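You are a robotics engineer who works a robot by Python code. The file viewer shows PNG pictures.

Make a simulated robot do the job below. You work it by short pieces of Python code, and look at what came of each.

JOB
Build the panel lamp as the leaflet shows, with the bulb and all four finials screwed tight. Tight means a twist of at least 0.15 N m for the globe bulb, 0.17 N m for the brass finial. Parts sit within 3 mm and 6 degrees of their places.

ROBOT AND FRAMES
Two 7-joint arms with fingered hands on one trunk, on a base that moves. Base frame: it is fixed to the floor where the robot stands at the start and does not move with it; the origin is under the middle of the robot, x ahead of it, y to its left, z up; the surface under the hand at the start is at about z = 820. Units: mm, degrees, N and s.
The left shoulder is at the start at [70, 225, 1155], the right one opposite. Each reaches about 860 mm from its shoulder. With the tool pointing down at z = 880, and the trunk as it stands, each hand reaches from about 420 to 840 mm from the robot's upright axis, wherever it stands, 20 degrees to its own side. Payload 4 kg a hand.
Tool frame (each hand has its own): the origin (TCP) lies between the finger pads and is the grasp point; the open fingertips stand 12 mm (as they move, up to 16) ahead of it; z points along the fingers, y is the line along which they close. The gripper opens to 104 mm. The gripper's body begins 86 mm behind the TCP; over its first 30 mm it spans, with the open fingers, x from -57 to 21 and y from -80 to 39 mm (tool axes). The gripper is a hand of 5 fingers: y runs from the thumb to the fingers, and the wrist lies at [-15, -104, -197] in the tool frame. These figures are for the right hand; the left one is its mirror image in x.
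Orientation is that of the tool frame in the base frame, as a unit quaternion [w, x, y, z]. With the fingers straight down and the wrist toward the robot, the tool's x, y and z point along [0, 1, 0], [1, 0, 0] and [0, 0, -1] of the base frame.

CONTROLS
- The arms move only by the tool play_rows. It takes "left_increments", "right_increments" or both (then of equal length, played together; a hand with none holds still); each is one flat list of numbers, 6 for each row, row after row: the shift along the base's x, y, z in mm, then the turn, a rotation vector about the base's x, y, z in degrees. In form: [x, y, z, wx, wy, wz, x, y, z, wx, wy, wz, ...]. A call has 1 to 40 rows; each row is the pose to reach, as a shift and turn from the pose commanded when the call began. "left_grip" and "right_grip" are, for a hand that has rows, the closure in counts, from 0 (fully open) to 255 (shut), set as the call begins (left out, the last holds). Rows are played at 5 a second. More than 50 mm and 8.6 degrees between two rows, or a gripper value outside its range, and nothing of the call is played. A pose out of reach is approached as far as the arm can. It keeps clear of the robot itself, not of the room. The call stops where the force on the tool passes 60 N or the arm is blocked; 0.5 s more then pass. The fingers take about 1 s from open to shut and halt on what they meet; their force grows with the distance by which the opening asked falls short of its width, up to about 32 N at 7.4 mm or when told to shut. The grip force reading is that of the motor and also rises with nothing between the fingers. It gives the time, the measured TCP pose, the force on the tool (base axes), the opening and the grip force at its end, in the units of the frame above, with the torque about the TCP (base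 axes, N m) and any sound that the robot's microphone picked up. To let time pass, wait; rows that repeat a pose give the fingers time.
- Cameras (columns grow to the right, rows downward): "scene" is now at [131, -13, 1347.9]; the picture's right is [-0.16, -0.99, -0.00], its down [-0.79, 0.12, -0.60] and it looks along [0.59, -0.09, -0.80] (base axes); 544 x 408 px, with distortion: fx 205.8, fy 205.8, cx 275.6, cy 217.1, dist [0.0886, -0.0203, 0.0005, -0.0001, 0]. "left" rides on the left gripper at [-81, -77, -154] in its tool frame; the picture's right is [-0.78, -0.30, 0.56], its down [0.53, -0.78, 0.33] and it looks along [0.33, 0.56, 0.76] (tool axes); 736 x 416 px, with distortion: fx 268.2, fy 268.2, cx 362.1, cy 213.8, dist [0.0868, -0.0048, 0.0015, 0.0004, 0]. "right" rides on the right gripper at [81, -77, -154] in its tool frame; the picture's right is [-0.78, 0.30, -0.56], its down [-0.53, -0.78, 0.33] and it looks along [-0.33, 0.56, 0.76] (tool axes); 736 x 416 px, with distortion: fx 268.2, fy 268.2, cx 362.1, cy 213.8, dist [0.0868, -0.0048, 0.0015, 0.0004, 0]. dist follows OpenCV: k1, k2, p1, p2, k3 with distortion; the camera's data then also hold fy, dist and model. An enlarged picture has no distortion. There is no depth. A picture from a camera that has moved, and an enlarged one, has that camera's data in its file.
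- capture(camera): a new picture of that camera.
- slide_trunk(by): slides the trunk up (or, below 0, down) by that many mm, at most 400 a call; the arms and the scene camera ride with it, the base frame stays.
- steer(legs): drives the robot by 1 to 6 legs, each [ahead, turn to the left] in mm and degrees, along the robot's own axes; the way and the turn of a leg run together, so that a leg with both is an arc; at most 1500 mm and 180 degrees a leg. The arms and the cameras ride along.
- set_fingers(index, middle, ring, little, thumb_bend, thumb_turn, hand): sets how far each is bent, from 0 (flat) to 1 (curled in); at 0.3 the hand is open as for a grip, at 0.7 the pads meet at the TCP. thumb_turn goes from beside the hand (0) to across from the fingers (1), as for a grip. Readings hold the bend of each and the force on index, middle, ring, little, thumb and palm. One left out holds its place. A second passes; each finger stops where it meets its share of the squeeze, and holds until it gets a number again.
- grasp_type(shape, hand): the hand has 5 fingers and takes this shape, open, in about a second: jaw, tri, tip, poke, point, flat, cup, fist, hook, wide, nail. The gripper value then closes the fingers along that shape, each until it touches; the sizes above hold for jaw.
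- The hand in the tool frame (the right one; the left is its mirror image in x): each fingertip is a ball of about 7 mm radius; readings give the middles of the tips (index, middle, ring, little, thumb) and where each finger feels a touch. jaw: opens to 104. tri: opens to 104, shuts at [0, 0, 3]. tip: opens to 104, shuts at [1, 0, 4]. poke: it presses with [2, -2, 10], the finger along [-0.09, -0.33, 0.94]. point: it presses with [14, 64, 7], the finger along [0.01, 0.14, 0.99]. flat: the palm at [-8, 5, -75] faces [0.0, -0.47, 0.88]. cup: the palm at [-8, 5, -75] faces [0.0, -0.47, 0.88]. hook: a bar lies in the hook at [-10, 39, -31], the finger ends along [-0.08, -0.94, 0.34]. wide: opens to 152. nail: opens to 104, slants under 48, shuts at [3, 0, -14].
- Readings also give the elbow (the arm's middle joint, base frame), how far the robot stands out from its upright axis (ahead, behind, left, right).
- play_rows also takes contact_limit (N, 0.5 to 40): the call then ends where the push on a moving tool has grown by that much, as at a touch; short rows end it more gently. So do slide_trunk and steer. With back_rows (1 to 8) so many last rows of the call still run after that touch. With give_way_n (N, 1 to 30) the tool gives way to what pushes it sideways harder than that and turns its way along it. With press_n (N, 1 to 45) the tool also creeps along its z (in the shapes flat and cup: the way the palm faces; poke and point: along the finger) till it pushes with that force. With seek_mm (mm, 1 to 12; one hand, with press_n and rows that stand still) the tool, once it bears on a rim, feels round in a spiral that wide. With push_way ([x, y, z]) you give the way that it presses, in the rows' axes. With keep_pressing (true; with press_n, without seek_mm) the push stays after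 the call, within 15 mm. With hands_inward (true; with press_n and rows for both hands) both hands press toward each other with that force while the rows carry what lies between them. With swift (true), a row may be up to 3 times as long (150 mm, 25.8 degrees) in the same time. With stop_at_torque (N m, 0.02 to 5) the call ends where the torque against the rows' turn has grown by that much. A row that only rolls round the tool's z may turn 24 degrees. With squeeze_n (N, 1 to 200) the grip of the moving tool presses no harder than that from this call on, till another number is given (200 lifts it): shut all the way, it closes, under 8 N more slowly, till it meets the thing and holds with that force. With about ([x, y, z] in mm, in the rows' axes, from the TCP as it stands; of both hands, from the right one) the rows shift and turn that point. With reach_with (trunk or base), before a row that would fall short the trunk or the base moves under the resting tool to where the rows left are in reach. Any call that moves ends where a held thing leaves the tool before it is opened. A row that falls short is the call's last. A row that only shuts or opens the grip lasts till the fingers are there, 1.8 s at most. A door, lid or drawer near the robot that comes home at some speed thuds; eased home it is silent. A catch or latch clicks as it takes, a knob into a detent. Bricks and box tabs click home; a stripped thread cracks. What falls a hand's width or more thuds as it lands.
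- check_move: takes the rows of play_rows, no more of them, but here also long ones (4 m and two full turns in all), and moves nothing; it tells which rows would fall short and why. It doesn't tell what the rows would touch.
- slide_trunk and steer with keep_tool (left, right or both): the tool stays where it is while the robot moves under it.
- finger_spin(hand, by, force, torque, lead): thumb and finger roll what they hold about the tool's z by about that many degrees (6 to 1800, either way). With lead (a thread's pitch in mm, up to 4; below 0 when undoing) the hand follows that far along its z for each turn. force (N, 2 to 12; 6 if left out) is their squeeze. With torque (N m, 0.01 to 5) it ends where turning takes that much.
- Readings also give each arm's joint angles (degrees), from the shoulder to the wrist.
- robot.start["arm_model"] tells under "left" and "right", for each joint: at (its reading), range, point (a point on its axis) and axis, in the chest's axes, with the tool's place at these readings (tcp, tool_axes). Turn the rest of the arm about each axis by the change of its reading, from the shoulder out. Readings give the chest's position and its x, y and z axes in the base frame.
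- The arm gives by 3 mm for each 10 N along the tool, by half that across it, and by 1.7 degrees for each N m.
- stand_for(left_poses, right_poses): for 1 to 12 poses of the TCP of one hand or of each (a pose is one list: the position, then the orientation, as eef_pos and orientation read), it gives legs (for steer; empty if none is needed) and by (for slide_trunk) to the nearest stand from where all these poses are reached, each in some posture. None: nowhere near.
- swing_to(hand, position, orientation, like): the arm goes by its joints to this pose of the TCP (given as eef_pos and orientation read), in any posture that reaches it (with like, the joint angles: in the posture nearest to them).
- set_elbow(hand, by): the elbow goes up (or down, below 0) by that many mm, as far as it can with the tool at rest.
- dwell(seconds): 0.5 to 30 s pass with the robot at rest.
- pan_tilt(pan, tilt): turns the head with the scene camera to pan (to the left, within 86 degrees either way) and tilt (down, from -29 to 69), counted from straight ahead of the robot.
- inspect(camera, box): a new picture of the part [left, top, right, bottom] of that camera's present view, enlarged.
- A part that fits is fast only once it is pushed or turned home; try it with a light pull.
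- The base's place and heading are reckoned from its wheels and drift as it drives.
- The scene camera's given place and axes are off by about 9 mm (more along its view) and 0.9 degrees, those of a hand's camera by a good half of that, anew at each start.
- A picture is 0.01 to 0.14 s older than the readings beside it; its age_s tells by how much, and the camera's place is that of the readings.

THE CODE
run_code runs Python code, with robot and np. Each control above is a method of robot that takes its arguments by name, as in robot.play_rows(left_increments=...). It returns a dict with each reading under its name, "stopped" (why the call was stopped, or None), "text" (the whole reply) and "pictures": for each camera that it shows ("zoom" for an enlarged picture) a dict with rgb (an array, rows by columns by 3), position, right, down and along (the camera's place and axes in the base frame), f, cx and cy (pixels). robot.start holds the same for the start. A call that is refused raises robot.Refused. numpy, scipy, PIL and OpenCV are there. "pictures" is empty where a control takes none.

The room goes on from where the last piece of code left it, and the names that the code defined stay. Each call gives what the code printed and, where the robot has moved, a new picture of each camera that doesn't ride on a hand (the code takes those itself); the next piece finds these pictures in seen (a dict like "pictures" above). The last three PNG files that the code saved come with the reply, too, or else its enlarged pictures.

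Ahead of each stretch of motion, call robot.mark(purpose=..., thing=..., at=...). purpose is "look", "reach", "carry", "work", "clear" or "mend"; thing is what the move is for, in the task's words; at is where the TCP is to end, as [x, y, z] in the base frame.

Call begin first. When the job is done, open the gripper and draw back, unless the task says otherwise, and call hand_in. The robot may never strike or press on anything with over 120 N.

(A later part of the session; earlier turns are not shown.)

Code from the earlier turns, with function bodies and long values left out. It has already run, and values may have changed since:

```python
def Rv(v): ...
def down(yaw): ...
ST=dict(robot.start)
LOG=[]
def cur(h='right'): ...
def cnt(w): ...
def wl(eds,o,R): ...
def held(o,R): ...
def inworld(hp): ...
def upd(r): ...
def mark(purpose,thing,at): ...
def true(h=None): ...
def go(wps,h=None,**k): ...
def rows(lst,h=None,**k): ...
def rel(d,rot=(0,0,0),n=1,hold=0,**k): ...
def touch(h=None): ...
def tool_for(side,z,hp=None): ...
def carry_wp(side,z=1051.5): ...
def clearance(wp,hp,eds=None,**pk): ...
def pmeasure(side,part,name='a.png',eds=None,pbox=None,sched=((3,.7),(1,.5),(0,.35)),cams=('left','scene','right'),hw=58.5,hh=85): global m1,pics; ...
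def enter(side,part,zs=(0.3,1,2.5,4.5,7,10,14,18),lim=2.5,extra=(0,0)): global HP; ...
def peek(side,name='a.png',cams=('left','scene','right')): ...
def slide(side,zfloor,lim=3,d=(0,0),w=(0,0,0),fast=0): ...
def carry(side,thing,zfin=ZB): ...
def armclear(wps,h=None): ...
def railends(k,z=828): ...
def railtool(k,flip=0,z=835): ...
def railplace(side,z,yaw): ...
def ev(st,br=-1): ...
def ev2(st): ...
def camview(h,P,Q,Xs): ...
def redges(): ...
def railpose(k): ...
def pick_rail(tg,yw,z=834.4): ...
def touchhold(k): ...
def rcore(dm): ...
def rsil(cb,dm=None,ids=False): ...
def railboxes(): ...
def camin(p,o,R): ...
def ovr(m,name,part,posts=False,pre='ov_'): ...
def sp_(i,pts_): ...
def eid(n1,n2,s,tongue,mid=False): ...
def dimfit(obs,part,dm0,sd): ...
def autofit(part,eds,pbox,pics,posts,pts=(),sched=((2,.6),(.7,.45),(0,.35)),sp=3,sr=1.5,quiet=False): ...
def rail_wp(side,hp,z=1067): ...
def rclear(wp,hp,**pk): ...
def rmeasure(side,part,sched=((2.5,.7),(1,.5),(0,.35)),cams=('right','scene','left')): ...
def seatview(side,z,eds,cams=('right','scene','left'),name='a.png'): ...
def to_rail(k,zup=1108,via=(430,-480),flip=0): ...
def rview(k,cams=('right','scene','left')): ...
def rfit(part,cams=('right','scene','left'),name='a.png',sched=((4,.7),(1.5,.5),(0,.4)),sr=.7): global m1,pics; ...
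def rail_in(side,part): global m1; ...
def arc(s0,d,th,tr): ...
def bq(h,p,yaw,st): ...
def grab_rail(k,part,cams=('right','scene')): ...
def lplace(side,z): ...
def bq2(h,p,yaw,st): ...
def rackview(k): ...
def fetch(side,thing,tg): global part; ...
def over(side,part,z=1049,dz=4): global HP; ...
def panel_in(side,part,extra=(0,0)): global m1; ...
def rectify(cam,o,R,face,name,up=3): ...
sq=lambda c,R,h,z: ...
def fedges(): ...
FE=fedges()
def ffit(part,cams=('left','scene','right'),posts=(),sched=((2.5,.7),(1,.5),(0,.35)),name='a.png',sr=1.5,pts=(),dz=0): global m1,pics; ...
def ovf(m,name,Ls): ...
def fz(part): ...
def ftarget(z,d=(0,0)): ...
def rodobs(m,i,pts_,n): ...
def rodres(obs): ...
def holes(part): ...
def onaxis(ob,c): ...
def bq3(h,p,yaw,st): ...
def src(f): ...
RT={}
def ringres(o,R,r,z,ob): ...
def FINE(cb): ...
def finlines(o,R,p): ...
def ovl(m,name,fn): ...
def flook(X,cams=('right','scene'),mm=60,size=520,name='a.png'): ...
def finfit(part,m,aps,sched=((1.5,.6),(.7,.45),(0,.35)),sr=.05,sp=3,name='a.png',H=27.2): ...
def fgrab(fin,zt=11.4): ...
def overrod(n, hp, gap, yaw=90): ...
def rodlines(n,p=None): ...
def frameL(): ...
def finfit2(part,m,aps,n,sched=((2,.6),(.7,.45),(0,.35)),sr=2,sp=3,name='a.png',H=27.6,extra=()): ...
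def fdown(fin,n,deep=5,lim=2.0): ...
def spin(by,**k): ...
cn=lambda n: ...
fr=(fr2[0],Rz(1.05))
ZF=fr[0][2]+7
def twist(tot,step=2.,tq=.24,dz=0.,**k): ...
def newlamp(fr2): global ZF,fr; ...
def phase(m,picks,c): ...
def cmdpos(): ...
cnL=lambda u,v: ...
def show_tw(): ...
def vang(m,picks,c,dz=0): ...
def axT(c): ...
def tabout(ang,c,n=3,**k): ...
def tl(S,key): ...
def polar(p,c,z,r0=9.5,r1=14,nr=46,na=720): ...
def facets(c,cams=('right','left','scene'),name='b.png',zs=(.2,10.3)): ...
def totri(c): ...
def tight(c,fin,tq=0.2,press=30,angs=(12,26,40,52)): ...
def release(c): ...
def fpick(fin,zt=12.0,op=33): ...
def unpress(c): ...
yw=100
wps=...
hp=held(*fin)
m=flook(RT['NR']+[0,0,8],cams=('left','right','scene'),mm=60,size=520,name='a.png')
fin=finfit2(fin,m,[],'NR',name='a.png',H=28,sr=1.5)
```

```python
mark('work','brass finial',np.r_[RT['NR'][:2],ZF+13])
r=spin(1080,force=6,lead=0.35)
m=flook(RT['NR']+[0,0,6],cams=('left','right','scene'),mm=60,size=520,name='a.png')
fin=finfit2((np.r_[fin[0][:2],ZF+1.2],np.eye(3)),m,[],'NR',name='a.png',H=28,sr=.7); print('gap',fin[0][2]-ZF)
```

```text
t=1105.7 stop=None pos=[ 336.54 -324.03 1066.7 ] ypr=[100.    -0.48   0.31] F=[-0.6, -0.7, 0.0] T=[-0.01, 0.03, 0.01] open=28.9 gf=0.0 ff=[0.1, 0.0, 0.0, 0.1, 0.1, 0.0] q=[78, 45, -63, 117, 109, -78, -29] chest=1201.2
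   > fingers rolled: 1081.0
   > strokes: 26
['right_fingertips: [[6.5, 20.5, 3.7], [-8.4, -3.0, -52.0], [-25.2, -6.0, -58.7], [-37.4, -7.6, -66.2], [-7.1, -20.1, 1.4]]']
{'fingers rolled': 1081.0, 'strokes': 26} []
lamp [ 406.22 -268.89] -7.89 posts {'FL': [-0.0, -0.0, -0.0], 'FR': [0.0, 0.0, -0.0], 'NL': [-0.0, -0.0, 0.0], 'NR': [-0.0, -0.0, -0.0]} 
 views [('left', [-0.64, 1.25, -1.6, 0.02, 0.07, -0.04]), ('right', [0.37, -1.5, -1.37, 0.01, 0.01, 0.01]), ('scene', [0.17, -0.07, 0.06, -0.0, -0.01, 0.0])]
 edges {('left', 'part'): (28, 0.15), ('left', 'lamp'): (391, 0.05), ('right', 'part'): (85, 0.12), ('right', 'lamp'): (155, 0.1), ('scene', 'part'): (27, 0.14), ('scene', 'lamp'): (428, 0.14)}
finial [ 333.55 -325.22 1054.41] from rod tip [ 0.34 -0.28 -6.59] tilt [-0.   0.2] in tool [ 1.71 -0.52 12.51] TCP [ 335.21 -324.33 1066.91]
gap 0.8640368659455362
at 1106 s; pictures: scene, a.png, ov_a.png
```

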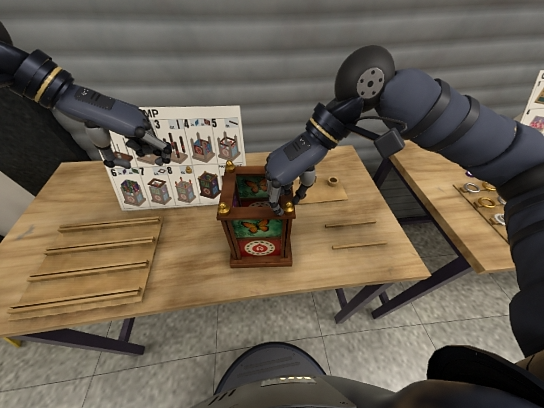

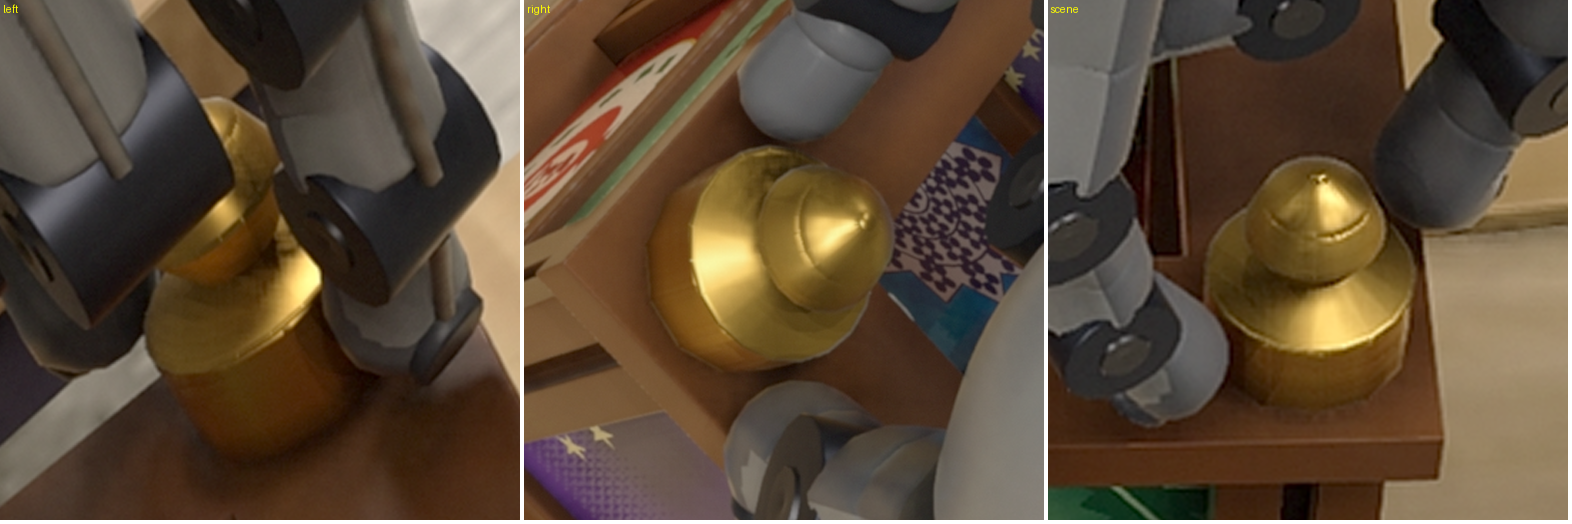

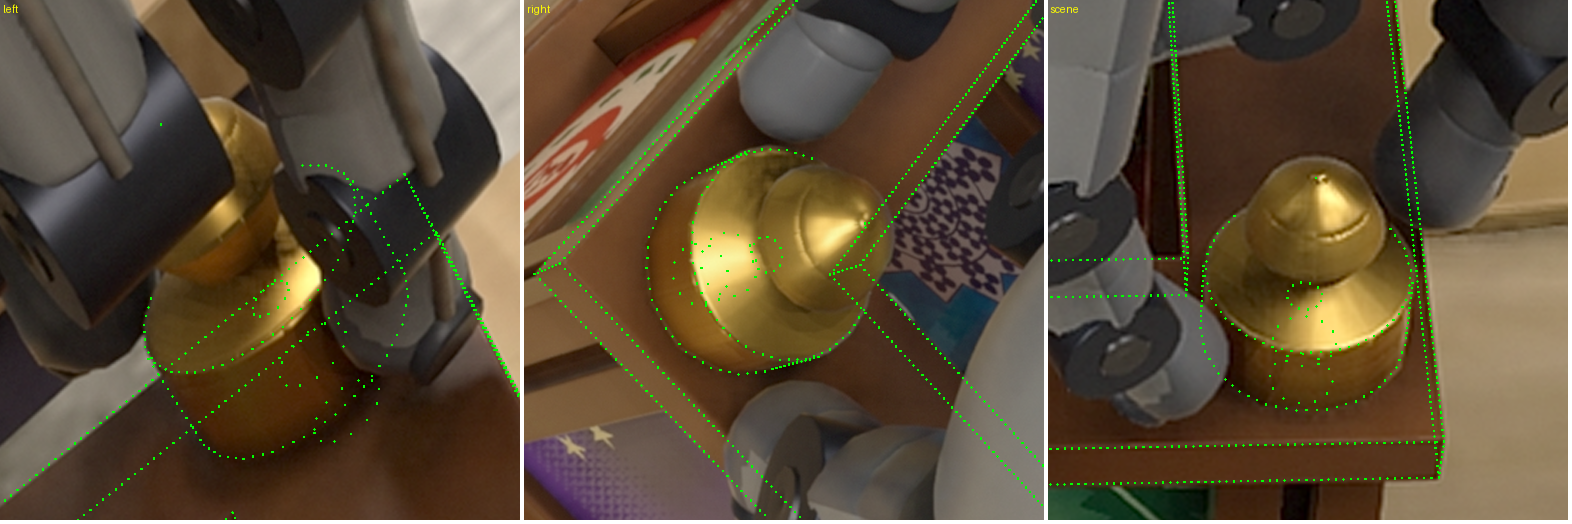

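```python
r=spin(220,force=7,lead=0.2)
m=flook(RT['NR']+[0,0,6],cams=('left','right','scene'),mm=60,size=520,name='a.png')
fin=finfit2((np.r_[fin[0][:2],ZF+.4],np.eye(3)),m,[],'NR',name='a.png',H=28,sr=.4); print('gap',fin[0][2]-ZF)
facets(np.r_[fin[0]],cams=('right','scene'))
```

```text
t=1124.9 stop=None pos=[ 334.25 -323.6  1069.6 ] ypr=[100.11  -0.48   0.3 ] F=[0.4, 0.3, 0.2] T=[0.01, -0.04, 0.02] open=27.8 gf=0.1 ff=[0.0, 0.0, 0.1, 0.0, 0.0, 0.0] q=[78, 45, -63, 117, 109, -78, -29] chest=1201.2
   > fingers rolled: 218.0
   > strokes: 8
['right_fingertips: [[4.7, 20.2, 3.9], [-8.4, -3.4, -51.0], [-25.4, -7.0, -59.3], [-36.8, -6.1, -64.6], [-5.9, -19.5, 2.8]]']
{'fingers rolled': 218.0, 'strokes': 8} []
lamp [ 406.22 -268.89] -7.89 posts {'FL': [-0.0, -0.0, -0.0], 'FR': [0.0, 0.0, -0.0], 'NL': [-0.0, -0.0, 0.0], 'NR': [-0.0, -0.0, -0.0]} 
 views [('left', [-0.7, 1.25, -1.65, 0.01, 0.08, -0.03]), ('right', [-0.17, 0.05, -0.66, 0.02, 0.01, 0.0]), ('scene', [0.18, -0.09, 0.06, -0.0, -0.0, 0.0])]
 edges {('left', 'part'): (26, 0.22), ('left', 'lamp'): (392, 0.05), ('right', 'part'): (79, 0.11), ('right', 'lamp'): (167, 0.11), ('scene', 'part'): (27, 0.12), ('scene', 'lamp'): (431, 0.14)}
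finial [ 333.35 -325.06 1054.34] from rod tip [ 0.14 -0.13 -6.66] tilt [0.1 0.1] in tool [ 1.58 -1.19 13.12] TCP [ 334.76 -323.52 1067.44]
gap 0.7914259015349216
at 1125 s; pictures: scene, a.png, ov_a.png, b.png
```

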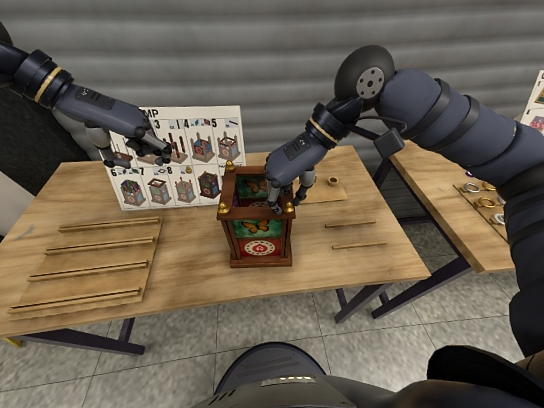

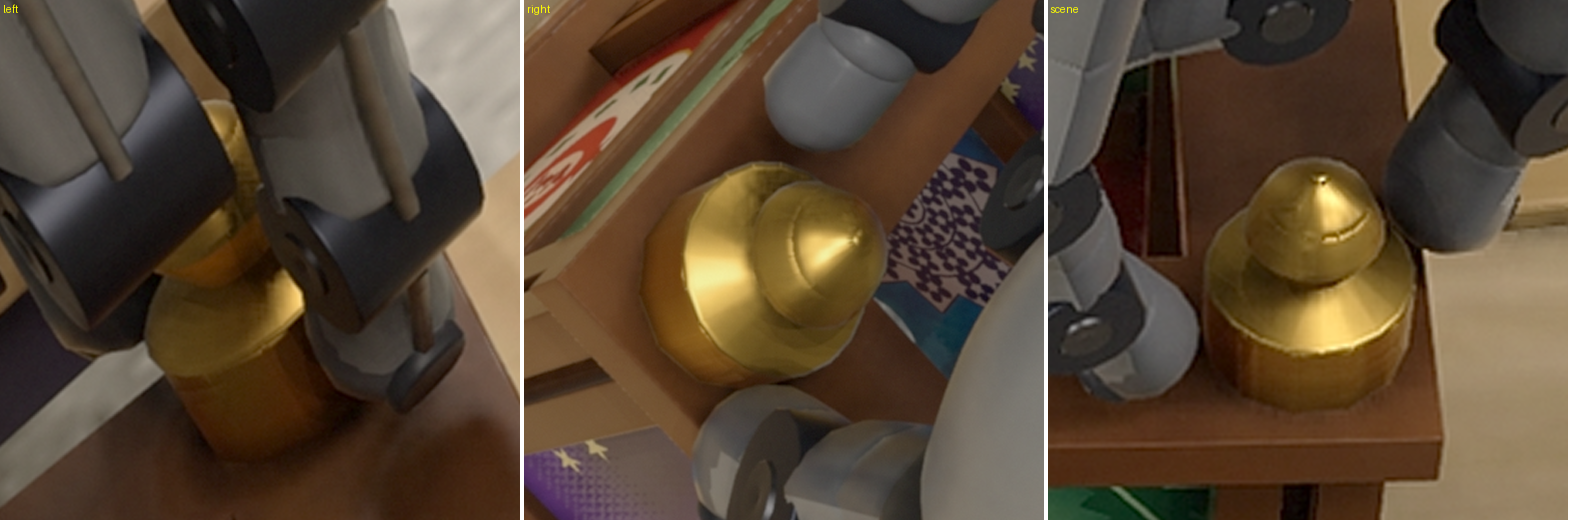

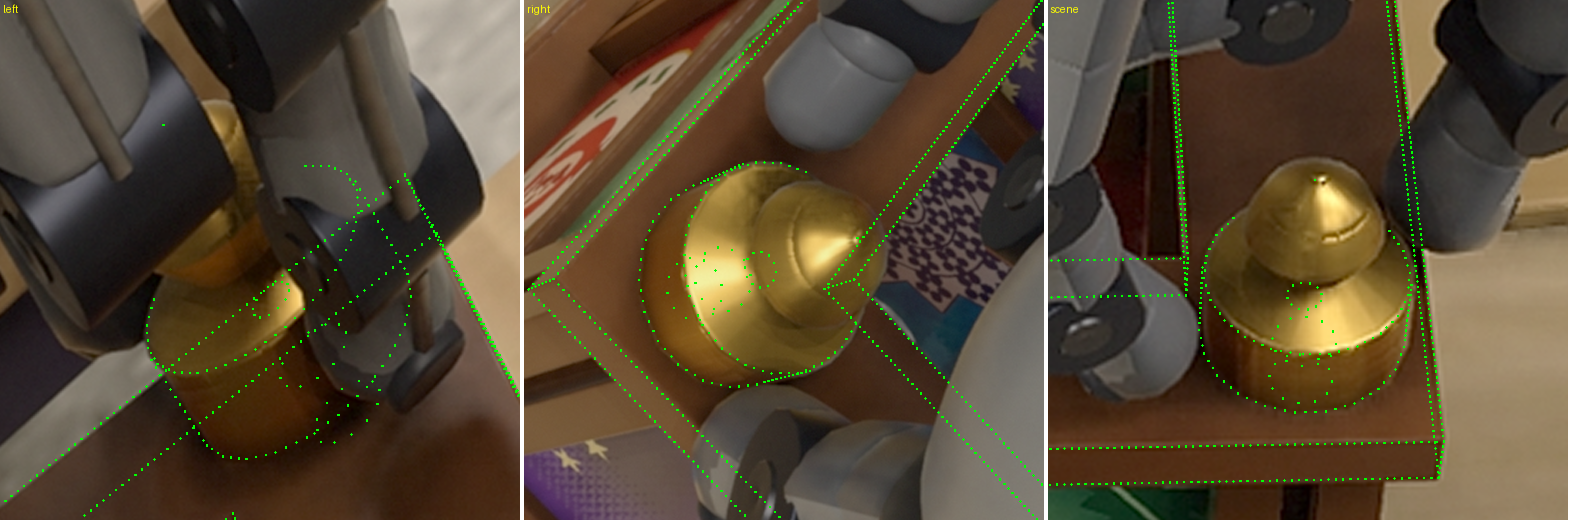

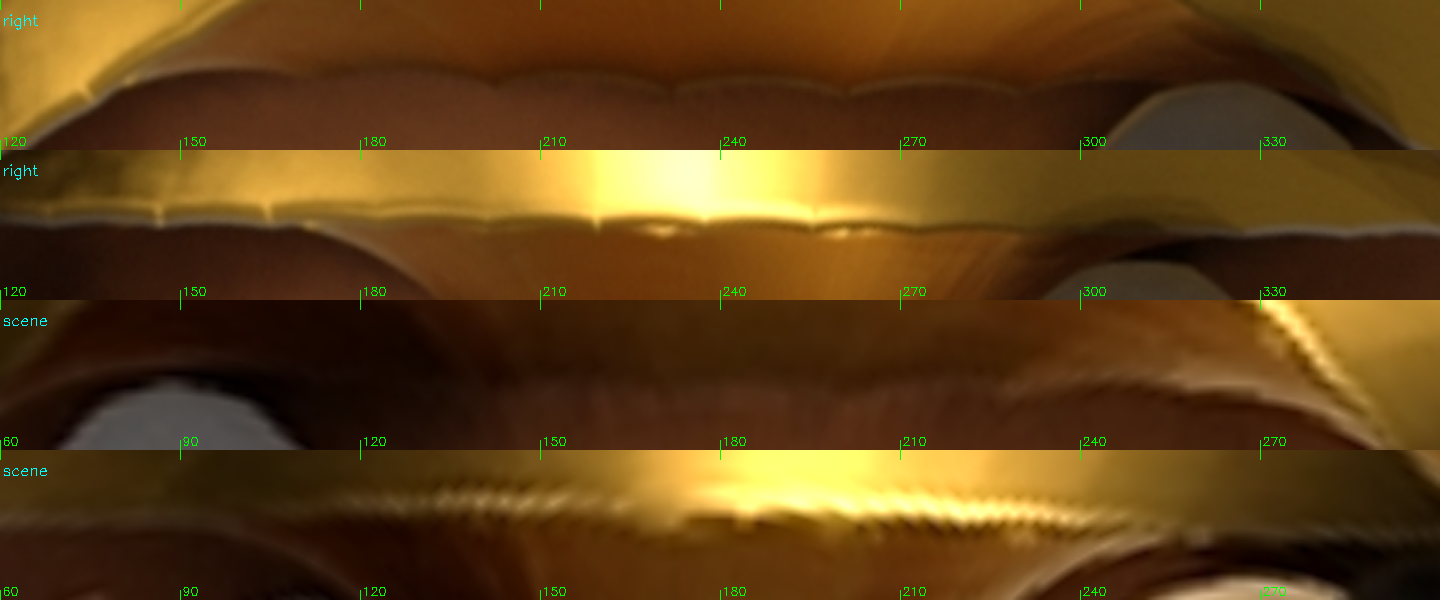

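```python
c=np.r_[fin[0][:2],ZF]
totri(c)
m=flook(c+[0,0,13],cams=('left','right','scene'),mm=60,size=520,name='a.png')
fin=finfit2((fin[0],np.eye(3)),m,[],'NR',name='a.png',H=28,sr=.2); print(cmdpos()-c)
print(robot.check_move(right_increments=[x for a in(12,26,40,54,66) for x in(0,0,0,0,0,-a)])['text'])
```

```text
[-1.17 -1.24 30.11]
t=1130.2 stop=None pos=[ 333.83 -324.8  1075.1 ] ypr=[100.11  -0.37   0.31] F=[-0.2, 0.3, -0.1] T=[-0.01, 0.01, 0.01] open=31.6 gf=0.1 ff=[0.0, 0.1, 0.0, 0.0, 0.0, 0.1] q=[78, 45, -62, 117, 110, -79, -29] chest=1201.2
   > right joints allow a turn about the tool's z of: [220.0, -160.0]
lamp [ 406.22 -268.89] -7.89 posts {'FL': [-0.0, -0.0, -0.0], 'FR': [0.0, 0.0, -0.0], 'NL': [-0.0, -0.0, 0.0], 'NR': [-0.0, -0.0, -0.0]} 
 views [('left', [-0.67, 1.24, -1.64, 0.02, 0.09, -0.03]), ('right', [0.02, -0.61, -0.87, -0.01, -0.0, 0.08]), ('scene', [0.18, -0.05, 0.07, -0.0, -0.01, 0.01])]
 edges {('left', 'part'): (13, 0.08), ('left', 'lamp'): (399, 0.05), ('right', 'part'): (67, 0.08), ('right', 'lamp'): (145, 0.11), ('scene', 'part'): (21, 0.21), ('scene', 'lamp'): (465, 0.14)}
finial [ 333.62 -324.87 1053.86] from rod tip [ 0.41  0.06 -7.14] tilt [0. 0.] in tool [-0.48  1.01 21.08] TCP [ 333.44 -325.83 1074.95]
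[-0.09 -0.89 19.52]
every row is in reach
right fingertips at the last pose, as now bent (base frame): [[349.0, -296.0, 1069.0], [359.0, -311.0, 1069.0], [344.0, -340.0, 1128.0], [350.0, -350.0, 1134.0], [317.0, -329.0, 1070.0]]
at 1130 s; pictures: scene, a.png, ov_a.png
```

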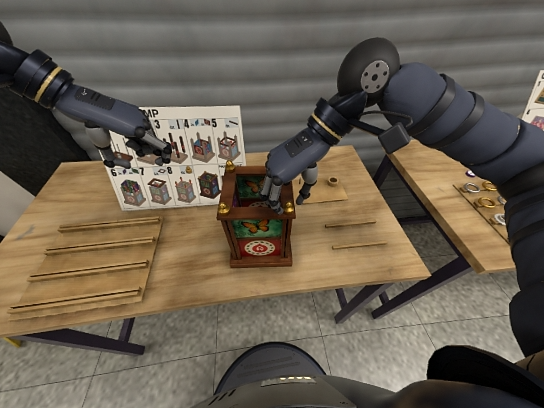

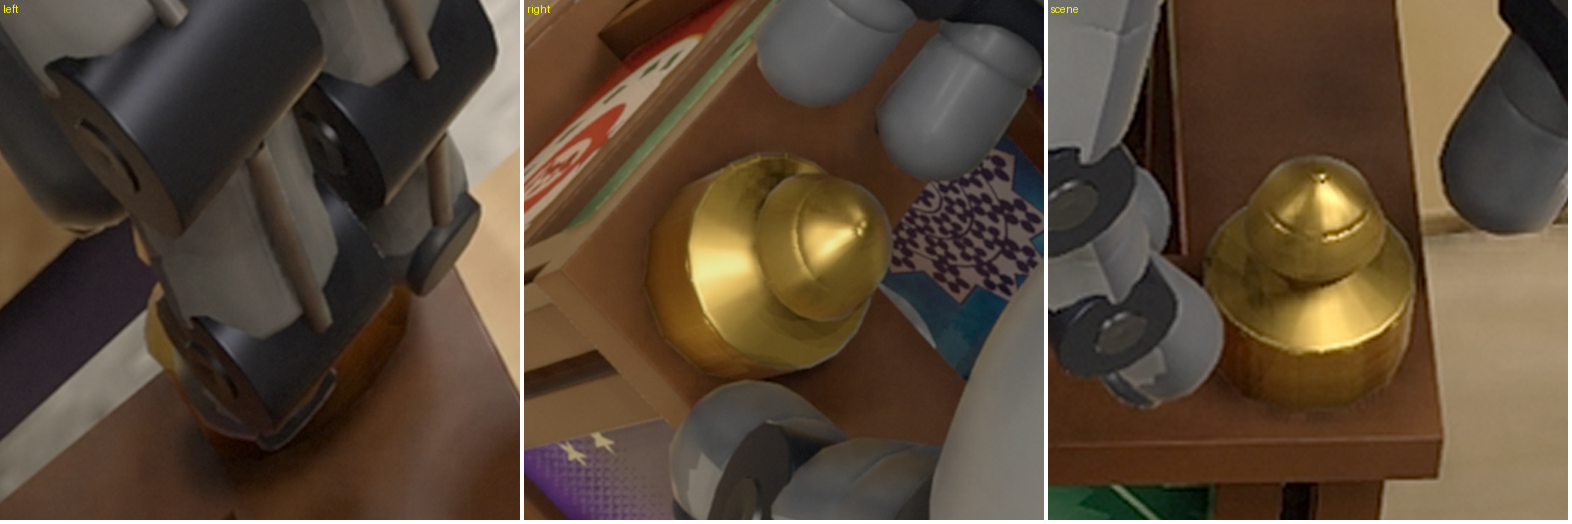

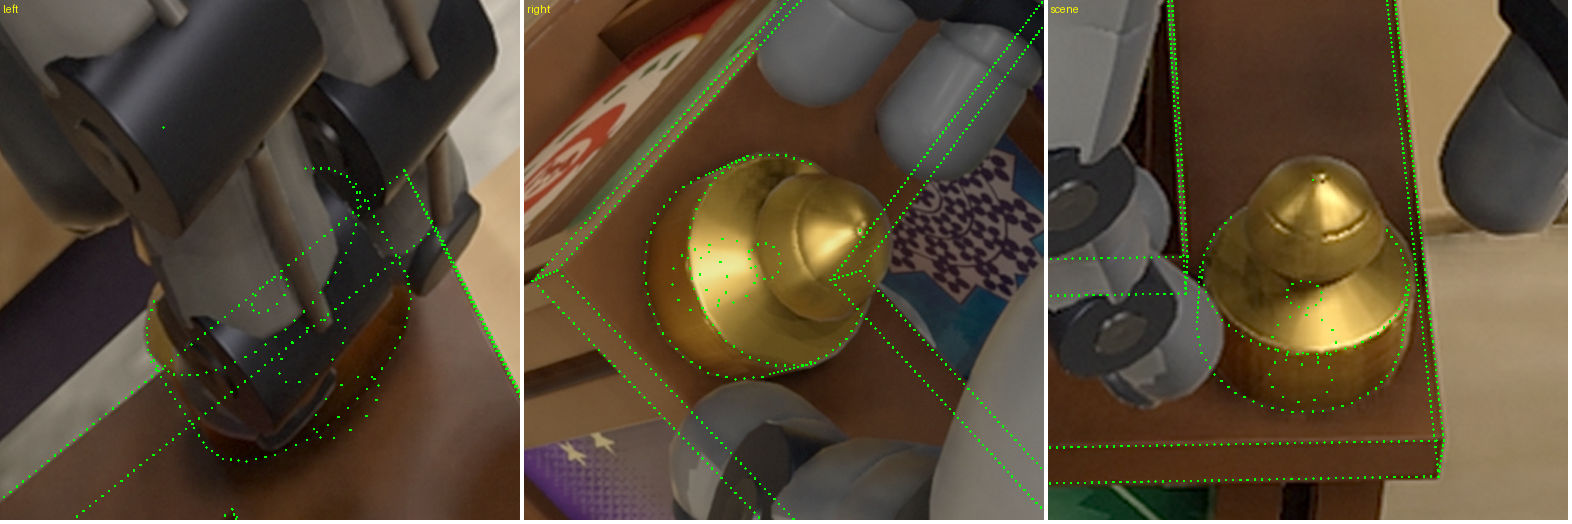

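```python
r=tight(c,fin,tq=0.22,press=32,angs=(12,26,40,54,66))
m=flook(c+[0,0,12],cams=('right','scene'),mm=60,size=520)
facets(np.r_[fin[0]],cams=('right','scene'))
```

```text
fix [ 0.   1.7 -2.1] [ 0.4 -0.3  0. ]
   yaw 99.65574767907735 pos [ 333.74 -324.3  1072.8 ] Tz 0.01 F [0.0, 1.4, 1.9] ff [0.4, 1.7, 0.1, 0.1, 0.5, 0.0] 
   tips [[9.1, 12.7, 4.2], [-8.8, 11.3, 4.2], [0.6, -17.6, 3.1]] touch [[5.9, 8.1, 8.2], [-6.5, 8.3, 7.7], None, None, [-0.7, -13.3, 8.0]] stop None
   yaw 99.54161749141083 pos [ 334.96 -322.71 1070.6 ] Tz 0.0 F [-0.6, -1.7, 31.5] ff [10.3, 12.2, 0.0, 0.1, 23.2, 0.0] 
   tips [[8.0, 8.9, 3.5], [-9.0, 10.9, 1.9], [0.1, -14.7, 2.2]] touch [[7.2, 6.8, 7.2], [-6.0, 8.7, 8.2], None, None, [-0.6, -12.5, 5.2]] stop None
t=1134.1 stop=None pos=[ 332.26 -322.38 1069.7 ] ypr=[34.15  0.12 -1.23] F=[-0.7, 2.5, 29.7] T=[-0.05, 0.02, 0.14] open=14.1 gf=8.1 ff=[18.0, 6.2, 0.0, 0.0, 17.8, 0.1] q=[82, 46, -66, 139, 68, -85, 55] chest=1201.6
   > right joints allow a turn about the tool's z of: [110.0, -230.0]
   yaw 34.14839497862436 pos [ 332.26 -322.38 1069.7 ] Tz 0.14 F [-0.7, 2.5, 29.7] ff [18.0, 6.2, 0.0, 0.0, 17.8, 0.1] 
   tips [[9.9, 7.4, 1.2], [-9.3, 12.7, 4.0], [-9.1, -14.4, 1.3]] touch [[6.4, 6.6, 6.3], [-7.1, 8.5, 5.9], None, None, [-7.1, -12.4, 4.1]] stop None
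[-0.17  1.06  1.48] [-1.09  2.68 16.15] 0.139
at 1134 s; pictures: scene, a.png, b.png
```

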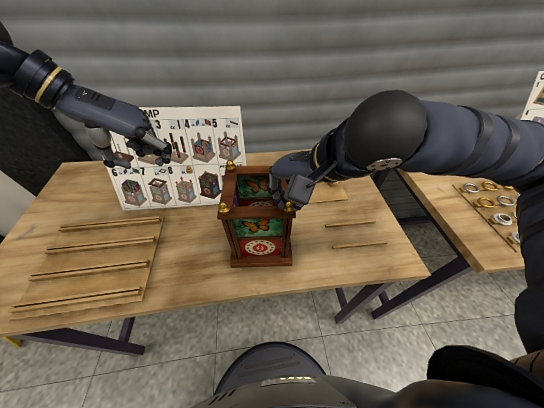

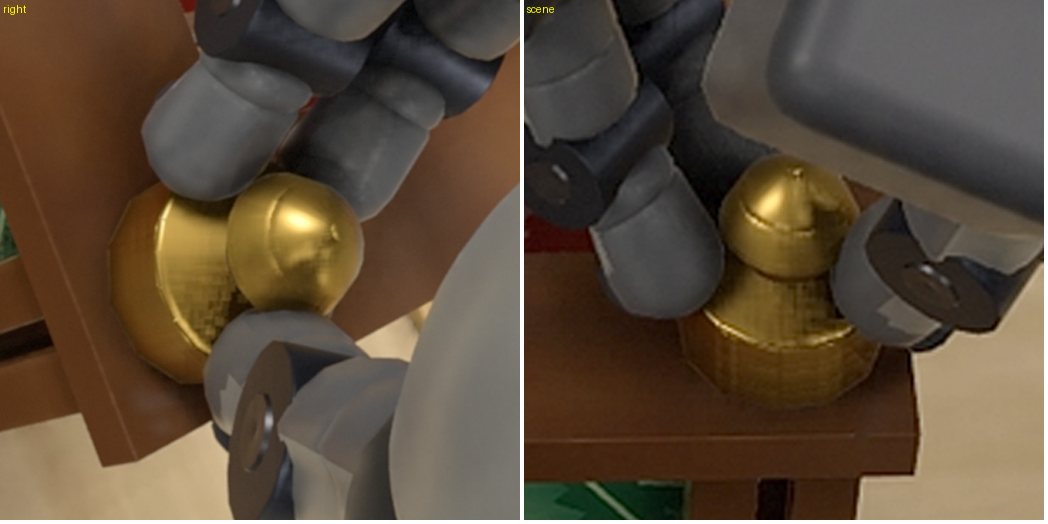

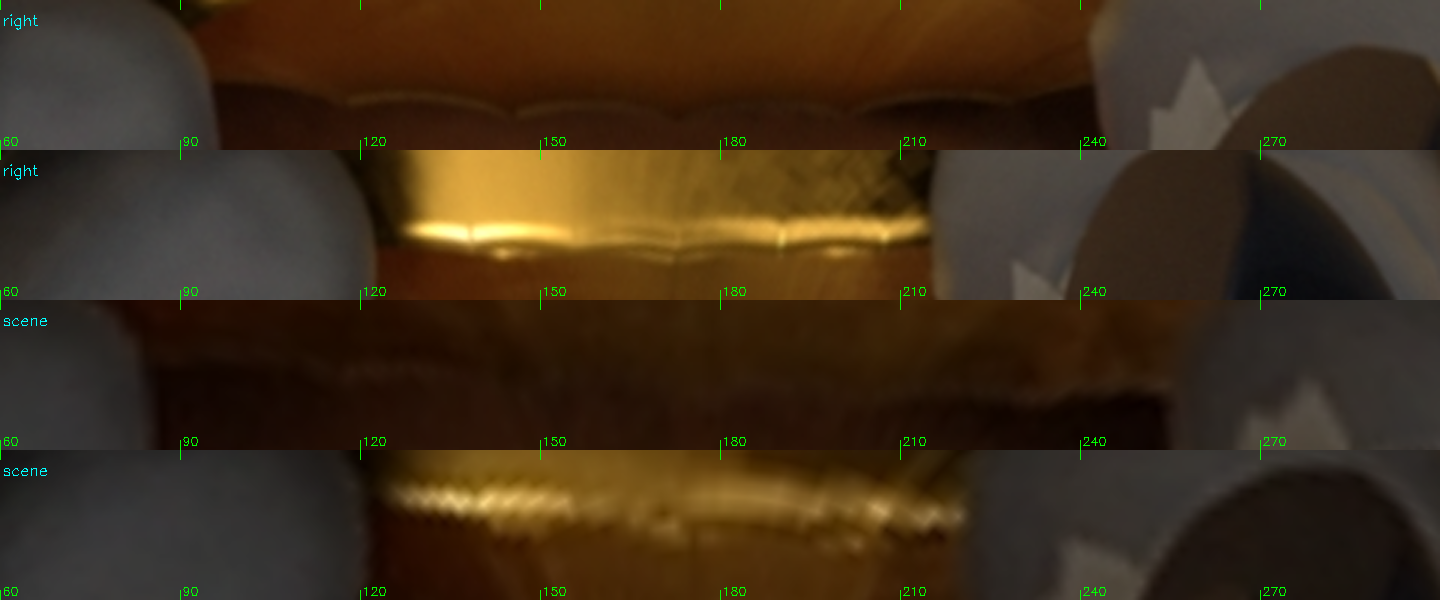

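```python
mark('work','brass finial',c+[0,0,18])
P=cur('right')[0]; d=np.r_[(P[:2]+c[:2])/2,ZF+18.5]-cmdpos(); rel(d,n=2,quiet=True)
P=cmdpos(); d=c+[0,0.6,20]-P
rows([[d[0]*a,d[1]*a,d[2],0,0,w] for a,w in((0,0),(.3,0),(.6,8),(1,22),(1,38),(1,50),(1,54),(1,54))],grip=cnt(30)); show_tw()
m=flook(c+[0,0,13],cams=('right','scene'),mm=60,size=520,name='a.png')
fin=finfit2((fin[0],np.eye(3)),m,[],'NR',name='a.png',H=28,sr=.2); print(cmdpos()-c)
facets(np.r_[fin[0]],cams=('right','scene'))
```

```text
t=1136.8 stop=None pos=[ 335.25 -323.81 1073.5 ] ypr=[87.72  0.45 -0.24] F=[0.3, 0.5, -0.4] T=[0.02, -0.01, 0.05] open=29.5 gf=0.1 ff=[0.0, 0.1, 0.1, 0.0, 0.1, 0.1] q=[76, 48, -60, 122, 102, -75, -15] chest=1202.0
   > right joints allow a turn about the tool's z of: [210.0, -170.0]
   yaw 87.72495702471899 pos [ 335.25 -323.81 1073.5 ] Tz 0.05 F [0.3, 0.5, -0.4] ff [0.0, 0.1, 0.1, 0.0, 0.1, 0.1] 
   tips [[9.0, 22.0, 4.2], [-8.0, 21.8, 4.3], [-0.4, -23.3, 2.7]] touch None stop None
lamp [ 406.22 -268.89] -7.89 posts {'FL': [-0.0, -0.0, -0.0], 'FR': [0.0, 0.0, -0.0], 'NL': [-0.0, -0.0, 0.0], 'NR': [-0.0, -0.0, -0.0]} 
 views [('right', [-0.76, -0.23, -0.03, 0.01, -0.02, 0.06]), ('scene', [0.12, -0.09, 0.11, -0.01, -0.0, 0.0])]
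 edges {('right', 'part'): (83, 0.14), ('right', 'lamp'): (169, 0.1), ('scene', 'part'): (30, 0.15), ('scene', 'lamp'): (482, 0.14)}
finial [ 333.72 -325.32 1054.01] from rod tip [ 0.52 -0.39 -6.99] tilt [-0.  0.] in tool [ 0.74 -1.54 19.53] TCP [ 334.44 -323.94 1073.55]
[-0.21  1.46 20.42]
at 1137 s; pictures: scene, a.png, ov_a.png, b.png
```

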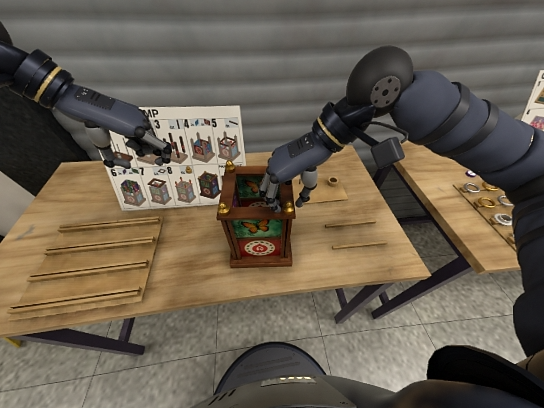

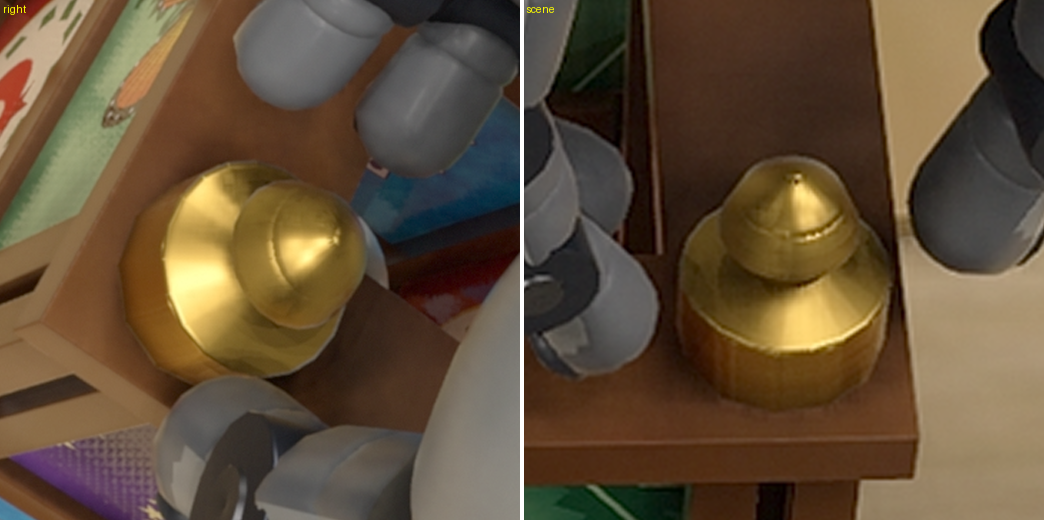

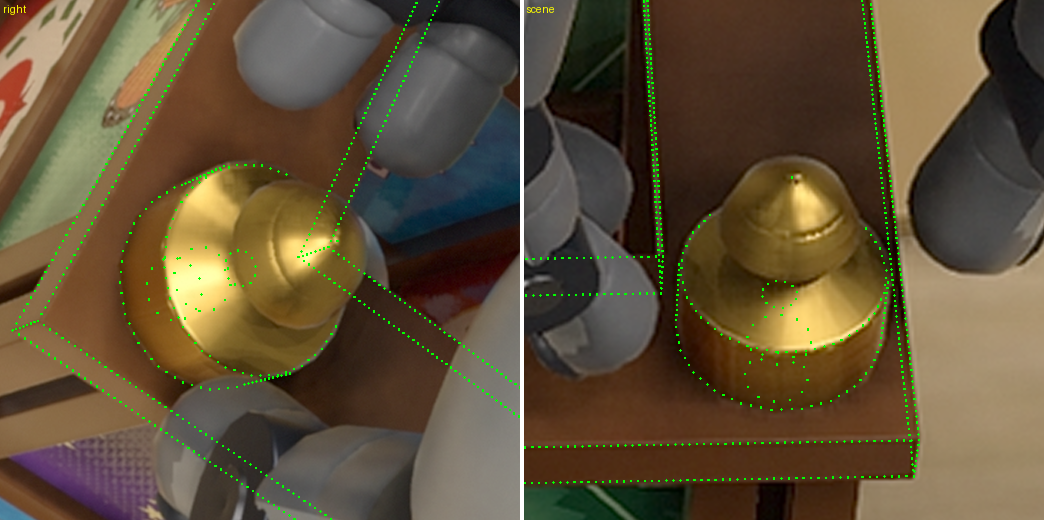

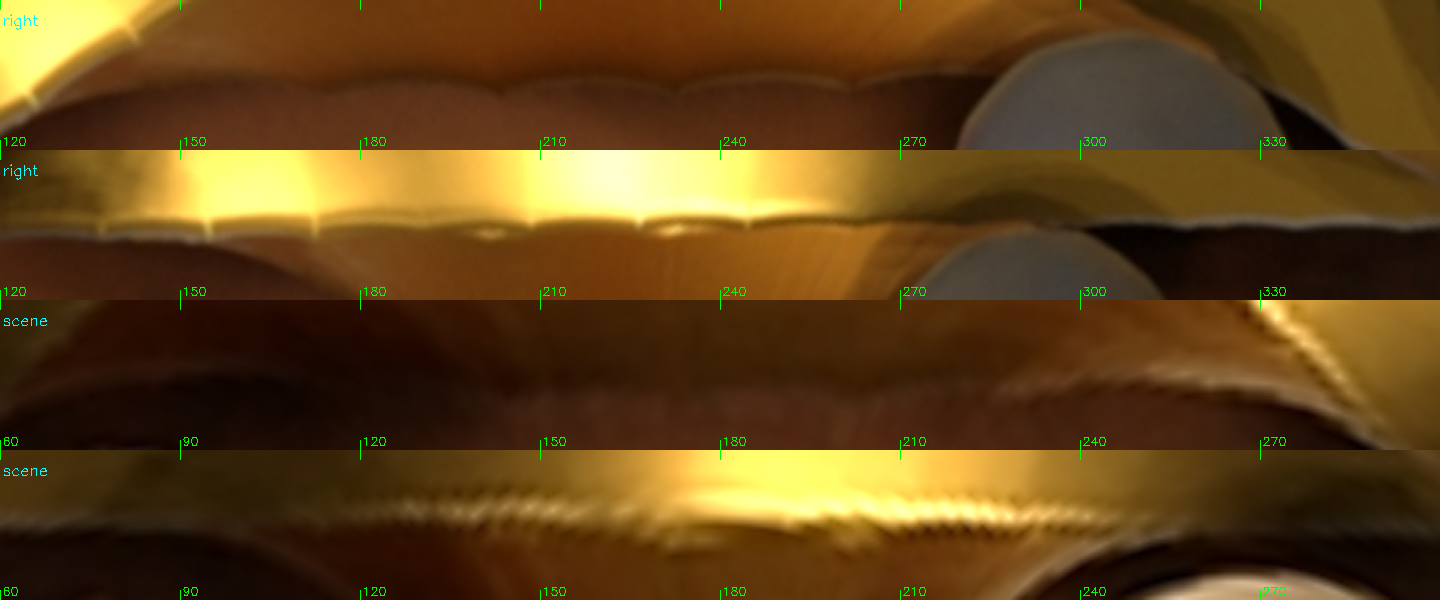

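```python
rows([[0,0,0]]*2,grip=255,squeeze_n=13); show_tw()
rows([[-.7,0,0]]*4,press_n=32,keep_pressing=True); show_tw()
ff=ST['right_finger forces']; F=ST['right_contact_force']
if min(ff[0],ff[1],ff[4])>6 and np.hypot(*F[:2])<7:
    r=rows([[0,0,0,0,0,-a] for a in (12,26,40,52)],press_n=32,stop_at_torque=0.21); show_tw(); print(cmdpos()-c,cur('right')[0]-c, axT(c))
m=flook(c+[0,0,12],cams=('right','scene'),mm=60,size=520)
facets(np.r_[fin[0]],cams=('right','scene'))
```

```text
t=1138.3 stop=None pos=[ 335.35 -323.72 1073.7 ] ypr=[87.61  0.34 -0.24] F=[0.8, 0.4, 2.1] T=[0.04, 0.03, 0.01] open=6.0 gf=9.7 ff=[7.2, 3.9, 0.1, 0.0, 10.1, 0.0] q=[76, 48, -60, 122, 102, -75, -15] chest=1202.0
   > right joints allow a turn about the tool's z of: [210.0, -170.0]
   yaw 87.61038956304091 pos [ 335.35 -323.72 1073.7 ] Tz 0.01 F [0.8, 0.4, 2.1] ff [7.2, 3.9, 0.1, 0.0, 10.1, 0.0] 
   tips [[10.7, 8.3, 4.7], [-9.4, 10.3, 3.9], [-0.3, -13.5, 2.7]] touch [[7.8, 4.7, 5.1], [-4.9, 7.5, 11.5], None, None, [0.8, -9.7, 2.6]] stop None
t=1139.5 stop=None pos=[ 334.56 -322.41 1072.6 ] ypr=[87.72  0.78 -0.94] F=[1.9, -1.8, 31.8] T=[0.02, 0.04, -0.04] open=6.7 gf=13.1 ff=[19.8, 12.0, 0.0, 0.0, 23.9, 0.0] q=[76, 48, -60, 122, 102, -75, -15] chest=1201.9
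   > right joints allow a turn about the tool's z of: [210.0, -170.0]
   yaw 87.72495702471899 pos [ 334.56 -322.41 1072.6 ] Tz -0.04 F [1.9, -1.8, 31.8] ff [19.8, 12.0, 0.0, 0.0, 23.9, 0.0] 
   tips [[9.3, 6.2, 4.6], [-9.3, 9.4, 2.6], [-0.7, -15.3, 3.5]] touch [[8.9, 5.5, 6.8], [-5.9, 5.2, 10.4], None, None, [0.0, -12.1, 4.2]] stop None
t=1140.8 stop=None pos=[ 333.28 -320.59 1070.9 ] ypr=[36.35  0.6  -1.34] F=[0.1, 4.0, 29.3] T=[0.09, -0.13, 0.16] open=7.0 gf=12.7 ff=[15.8, 21.1, 0.1, 0.1, 22.6, 0.0] q=[80, 47, -64, 139, 69, -84, 52] chest=1200.8
   > right joints allow a turn about the tool's z of: [160.0, -220.0]
   yaw 36.352776987230364 pos [ 333.28 -320.59 1070.9 ] Tz 0.16 F [0.1, 4.0, 29.3] ff [15.8, 21.1, 0.1, 0.1, 22.6, 0.0] 
   tips [[8.0, 0.5, 2.6], [-8.4, 11.5, 1.9], [-12.1, -12.9, 0.7]] touch [[6.6, 1.9, 7.6], [-7.3, 8.2, 7.5], None, None, [-8.9, -9.8, 2.7]] stop None
[0.3  1.22 3.5 ] [-0.07  4.47 17.35] 0.159
at 1141 s; pictures: scene, a.png, b.png
```

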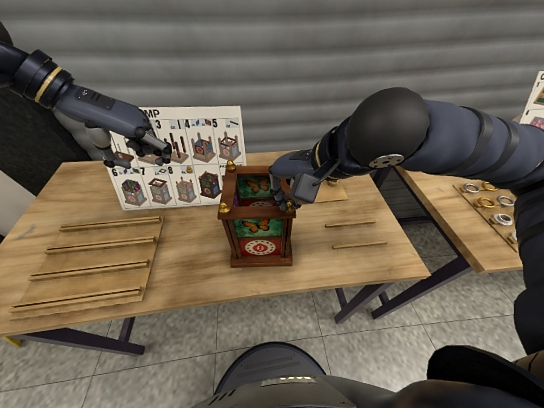

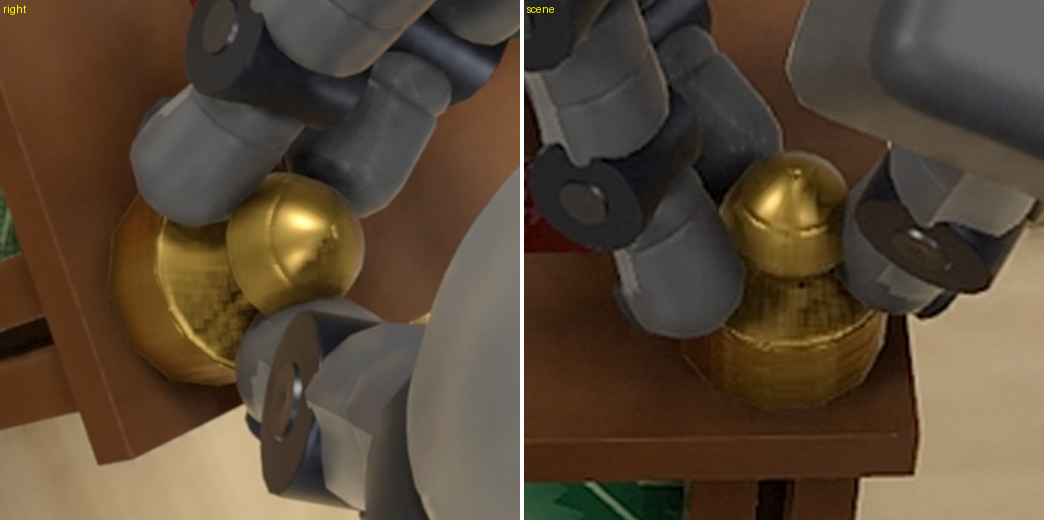

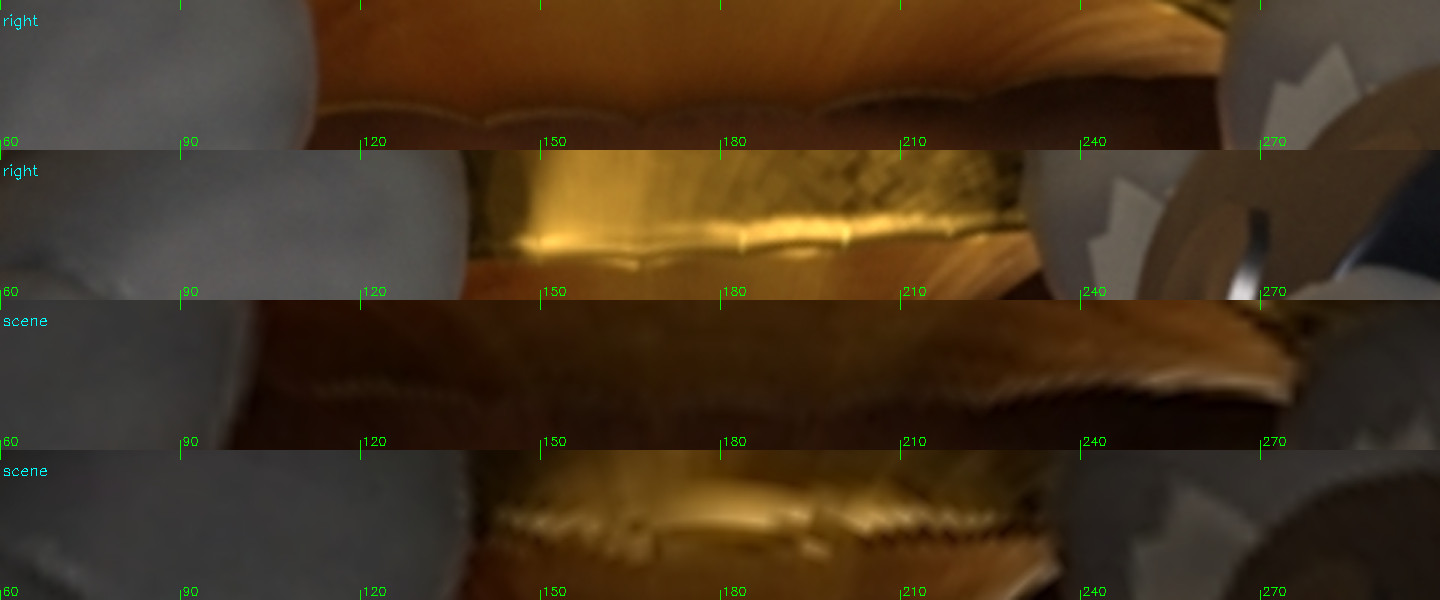

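```python
for k in range(2):
    upd(robot.dwell(seconds=0.5)); print(ST['t'],ST['right_wrist_torque'],ST['right_contact_force'],ST['right_finger forces'],axT(c))
show_tw()
```

```text
1141.3 [0.1, -0.13, 0.21] [-0.4, 3.3, 28.5] [16.3, 21.2, 0.0, 0.0, 22.2, 0.0] 0.211
1141.8 [0.14, -0.17, 0.21] [-0.1, 4.6, 29.0] [16.1, 21.1, 0.0, 0.1, 22.1, 0.0] 0.21
   yaw 36.352776987230364 pos [ 333.18 -320.59 1070.9 ] Tz 0.21 F [-0.1, 4.6, 29.0] ff [16.1, 21.1, 0.0, 0.1, 22.1, 0.0] 
   tips [[8.1, 2.4, 2.0], [-8.4, 11.5, 1.9], [-12.1, -12.9, 0.7]] touch [[6.1, 1.5, 7.7], [-6.8, 7.5, 7.8], None, None, [-9.4, -10.5, 2.4]] stop None
at 1142 s; pictures: scene
```

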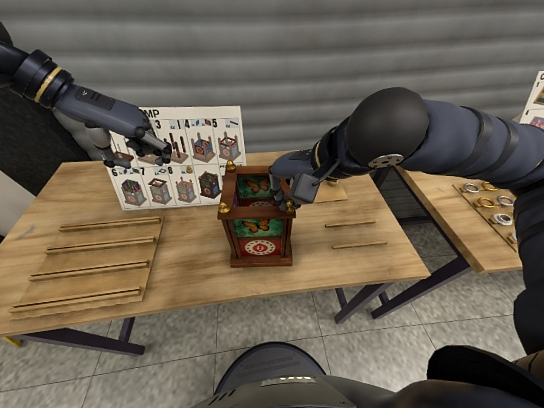

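```python
T=[0.16,0.21,0.21]
for k in range(4):
    upd(robot.dwell(seconds=0.5)); T.append(ST['right_wrist_torque'][2])
free=[S['right_wrist_torque'][2] for S in LOG[186:] if 'right_finger forces' in S and max(S['right_finger forces'])<.3]
print(T,np.mean(T),'free-hand mean and spread',np.mean(free),np.std(free),len(free))
```

```text
[0.16, 0.21, 0.21, 0.21, 0.21, 0.18, 0.21] 0.19857142857142857 free-hand mean and spread 0.00015384615384615355 0.02317108992438689 65
at 1144 s; pictures: scene
```

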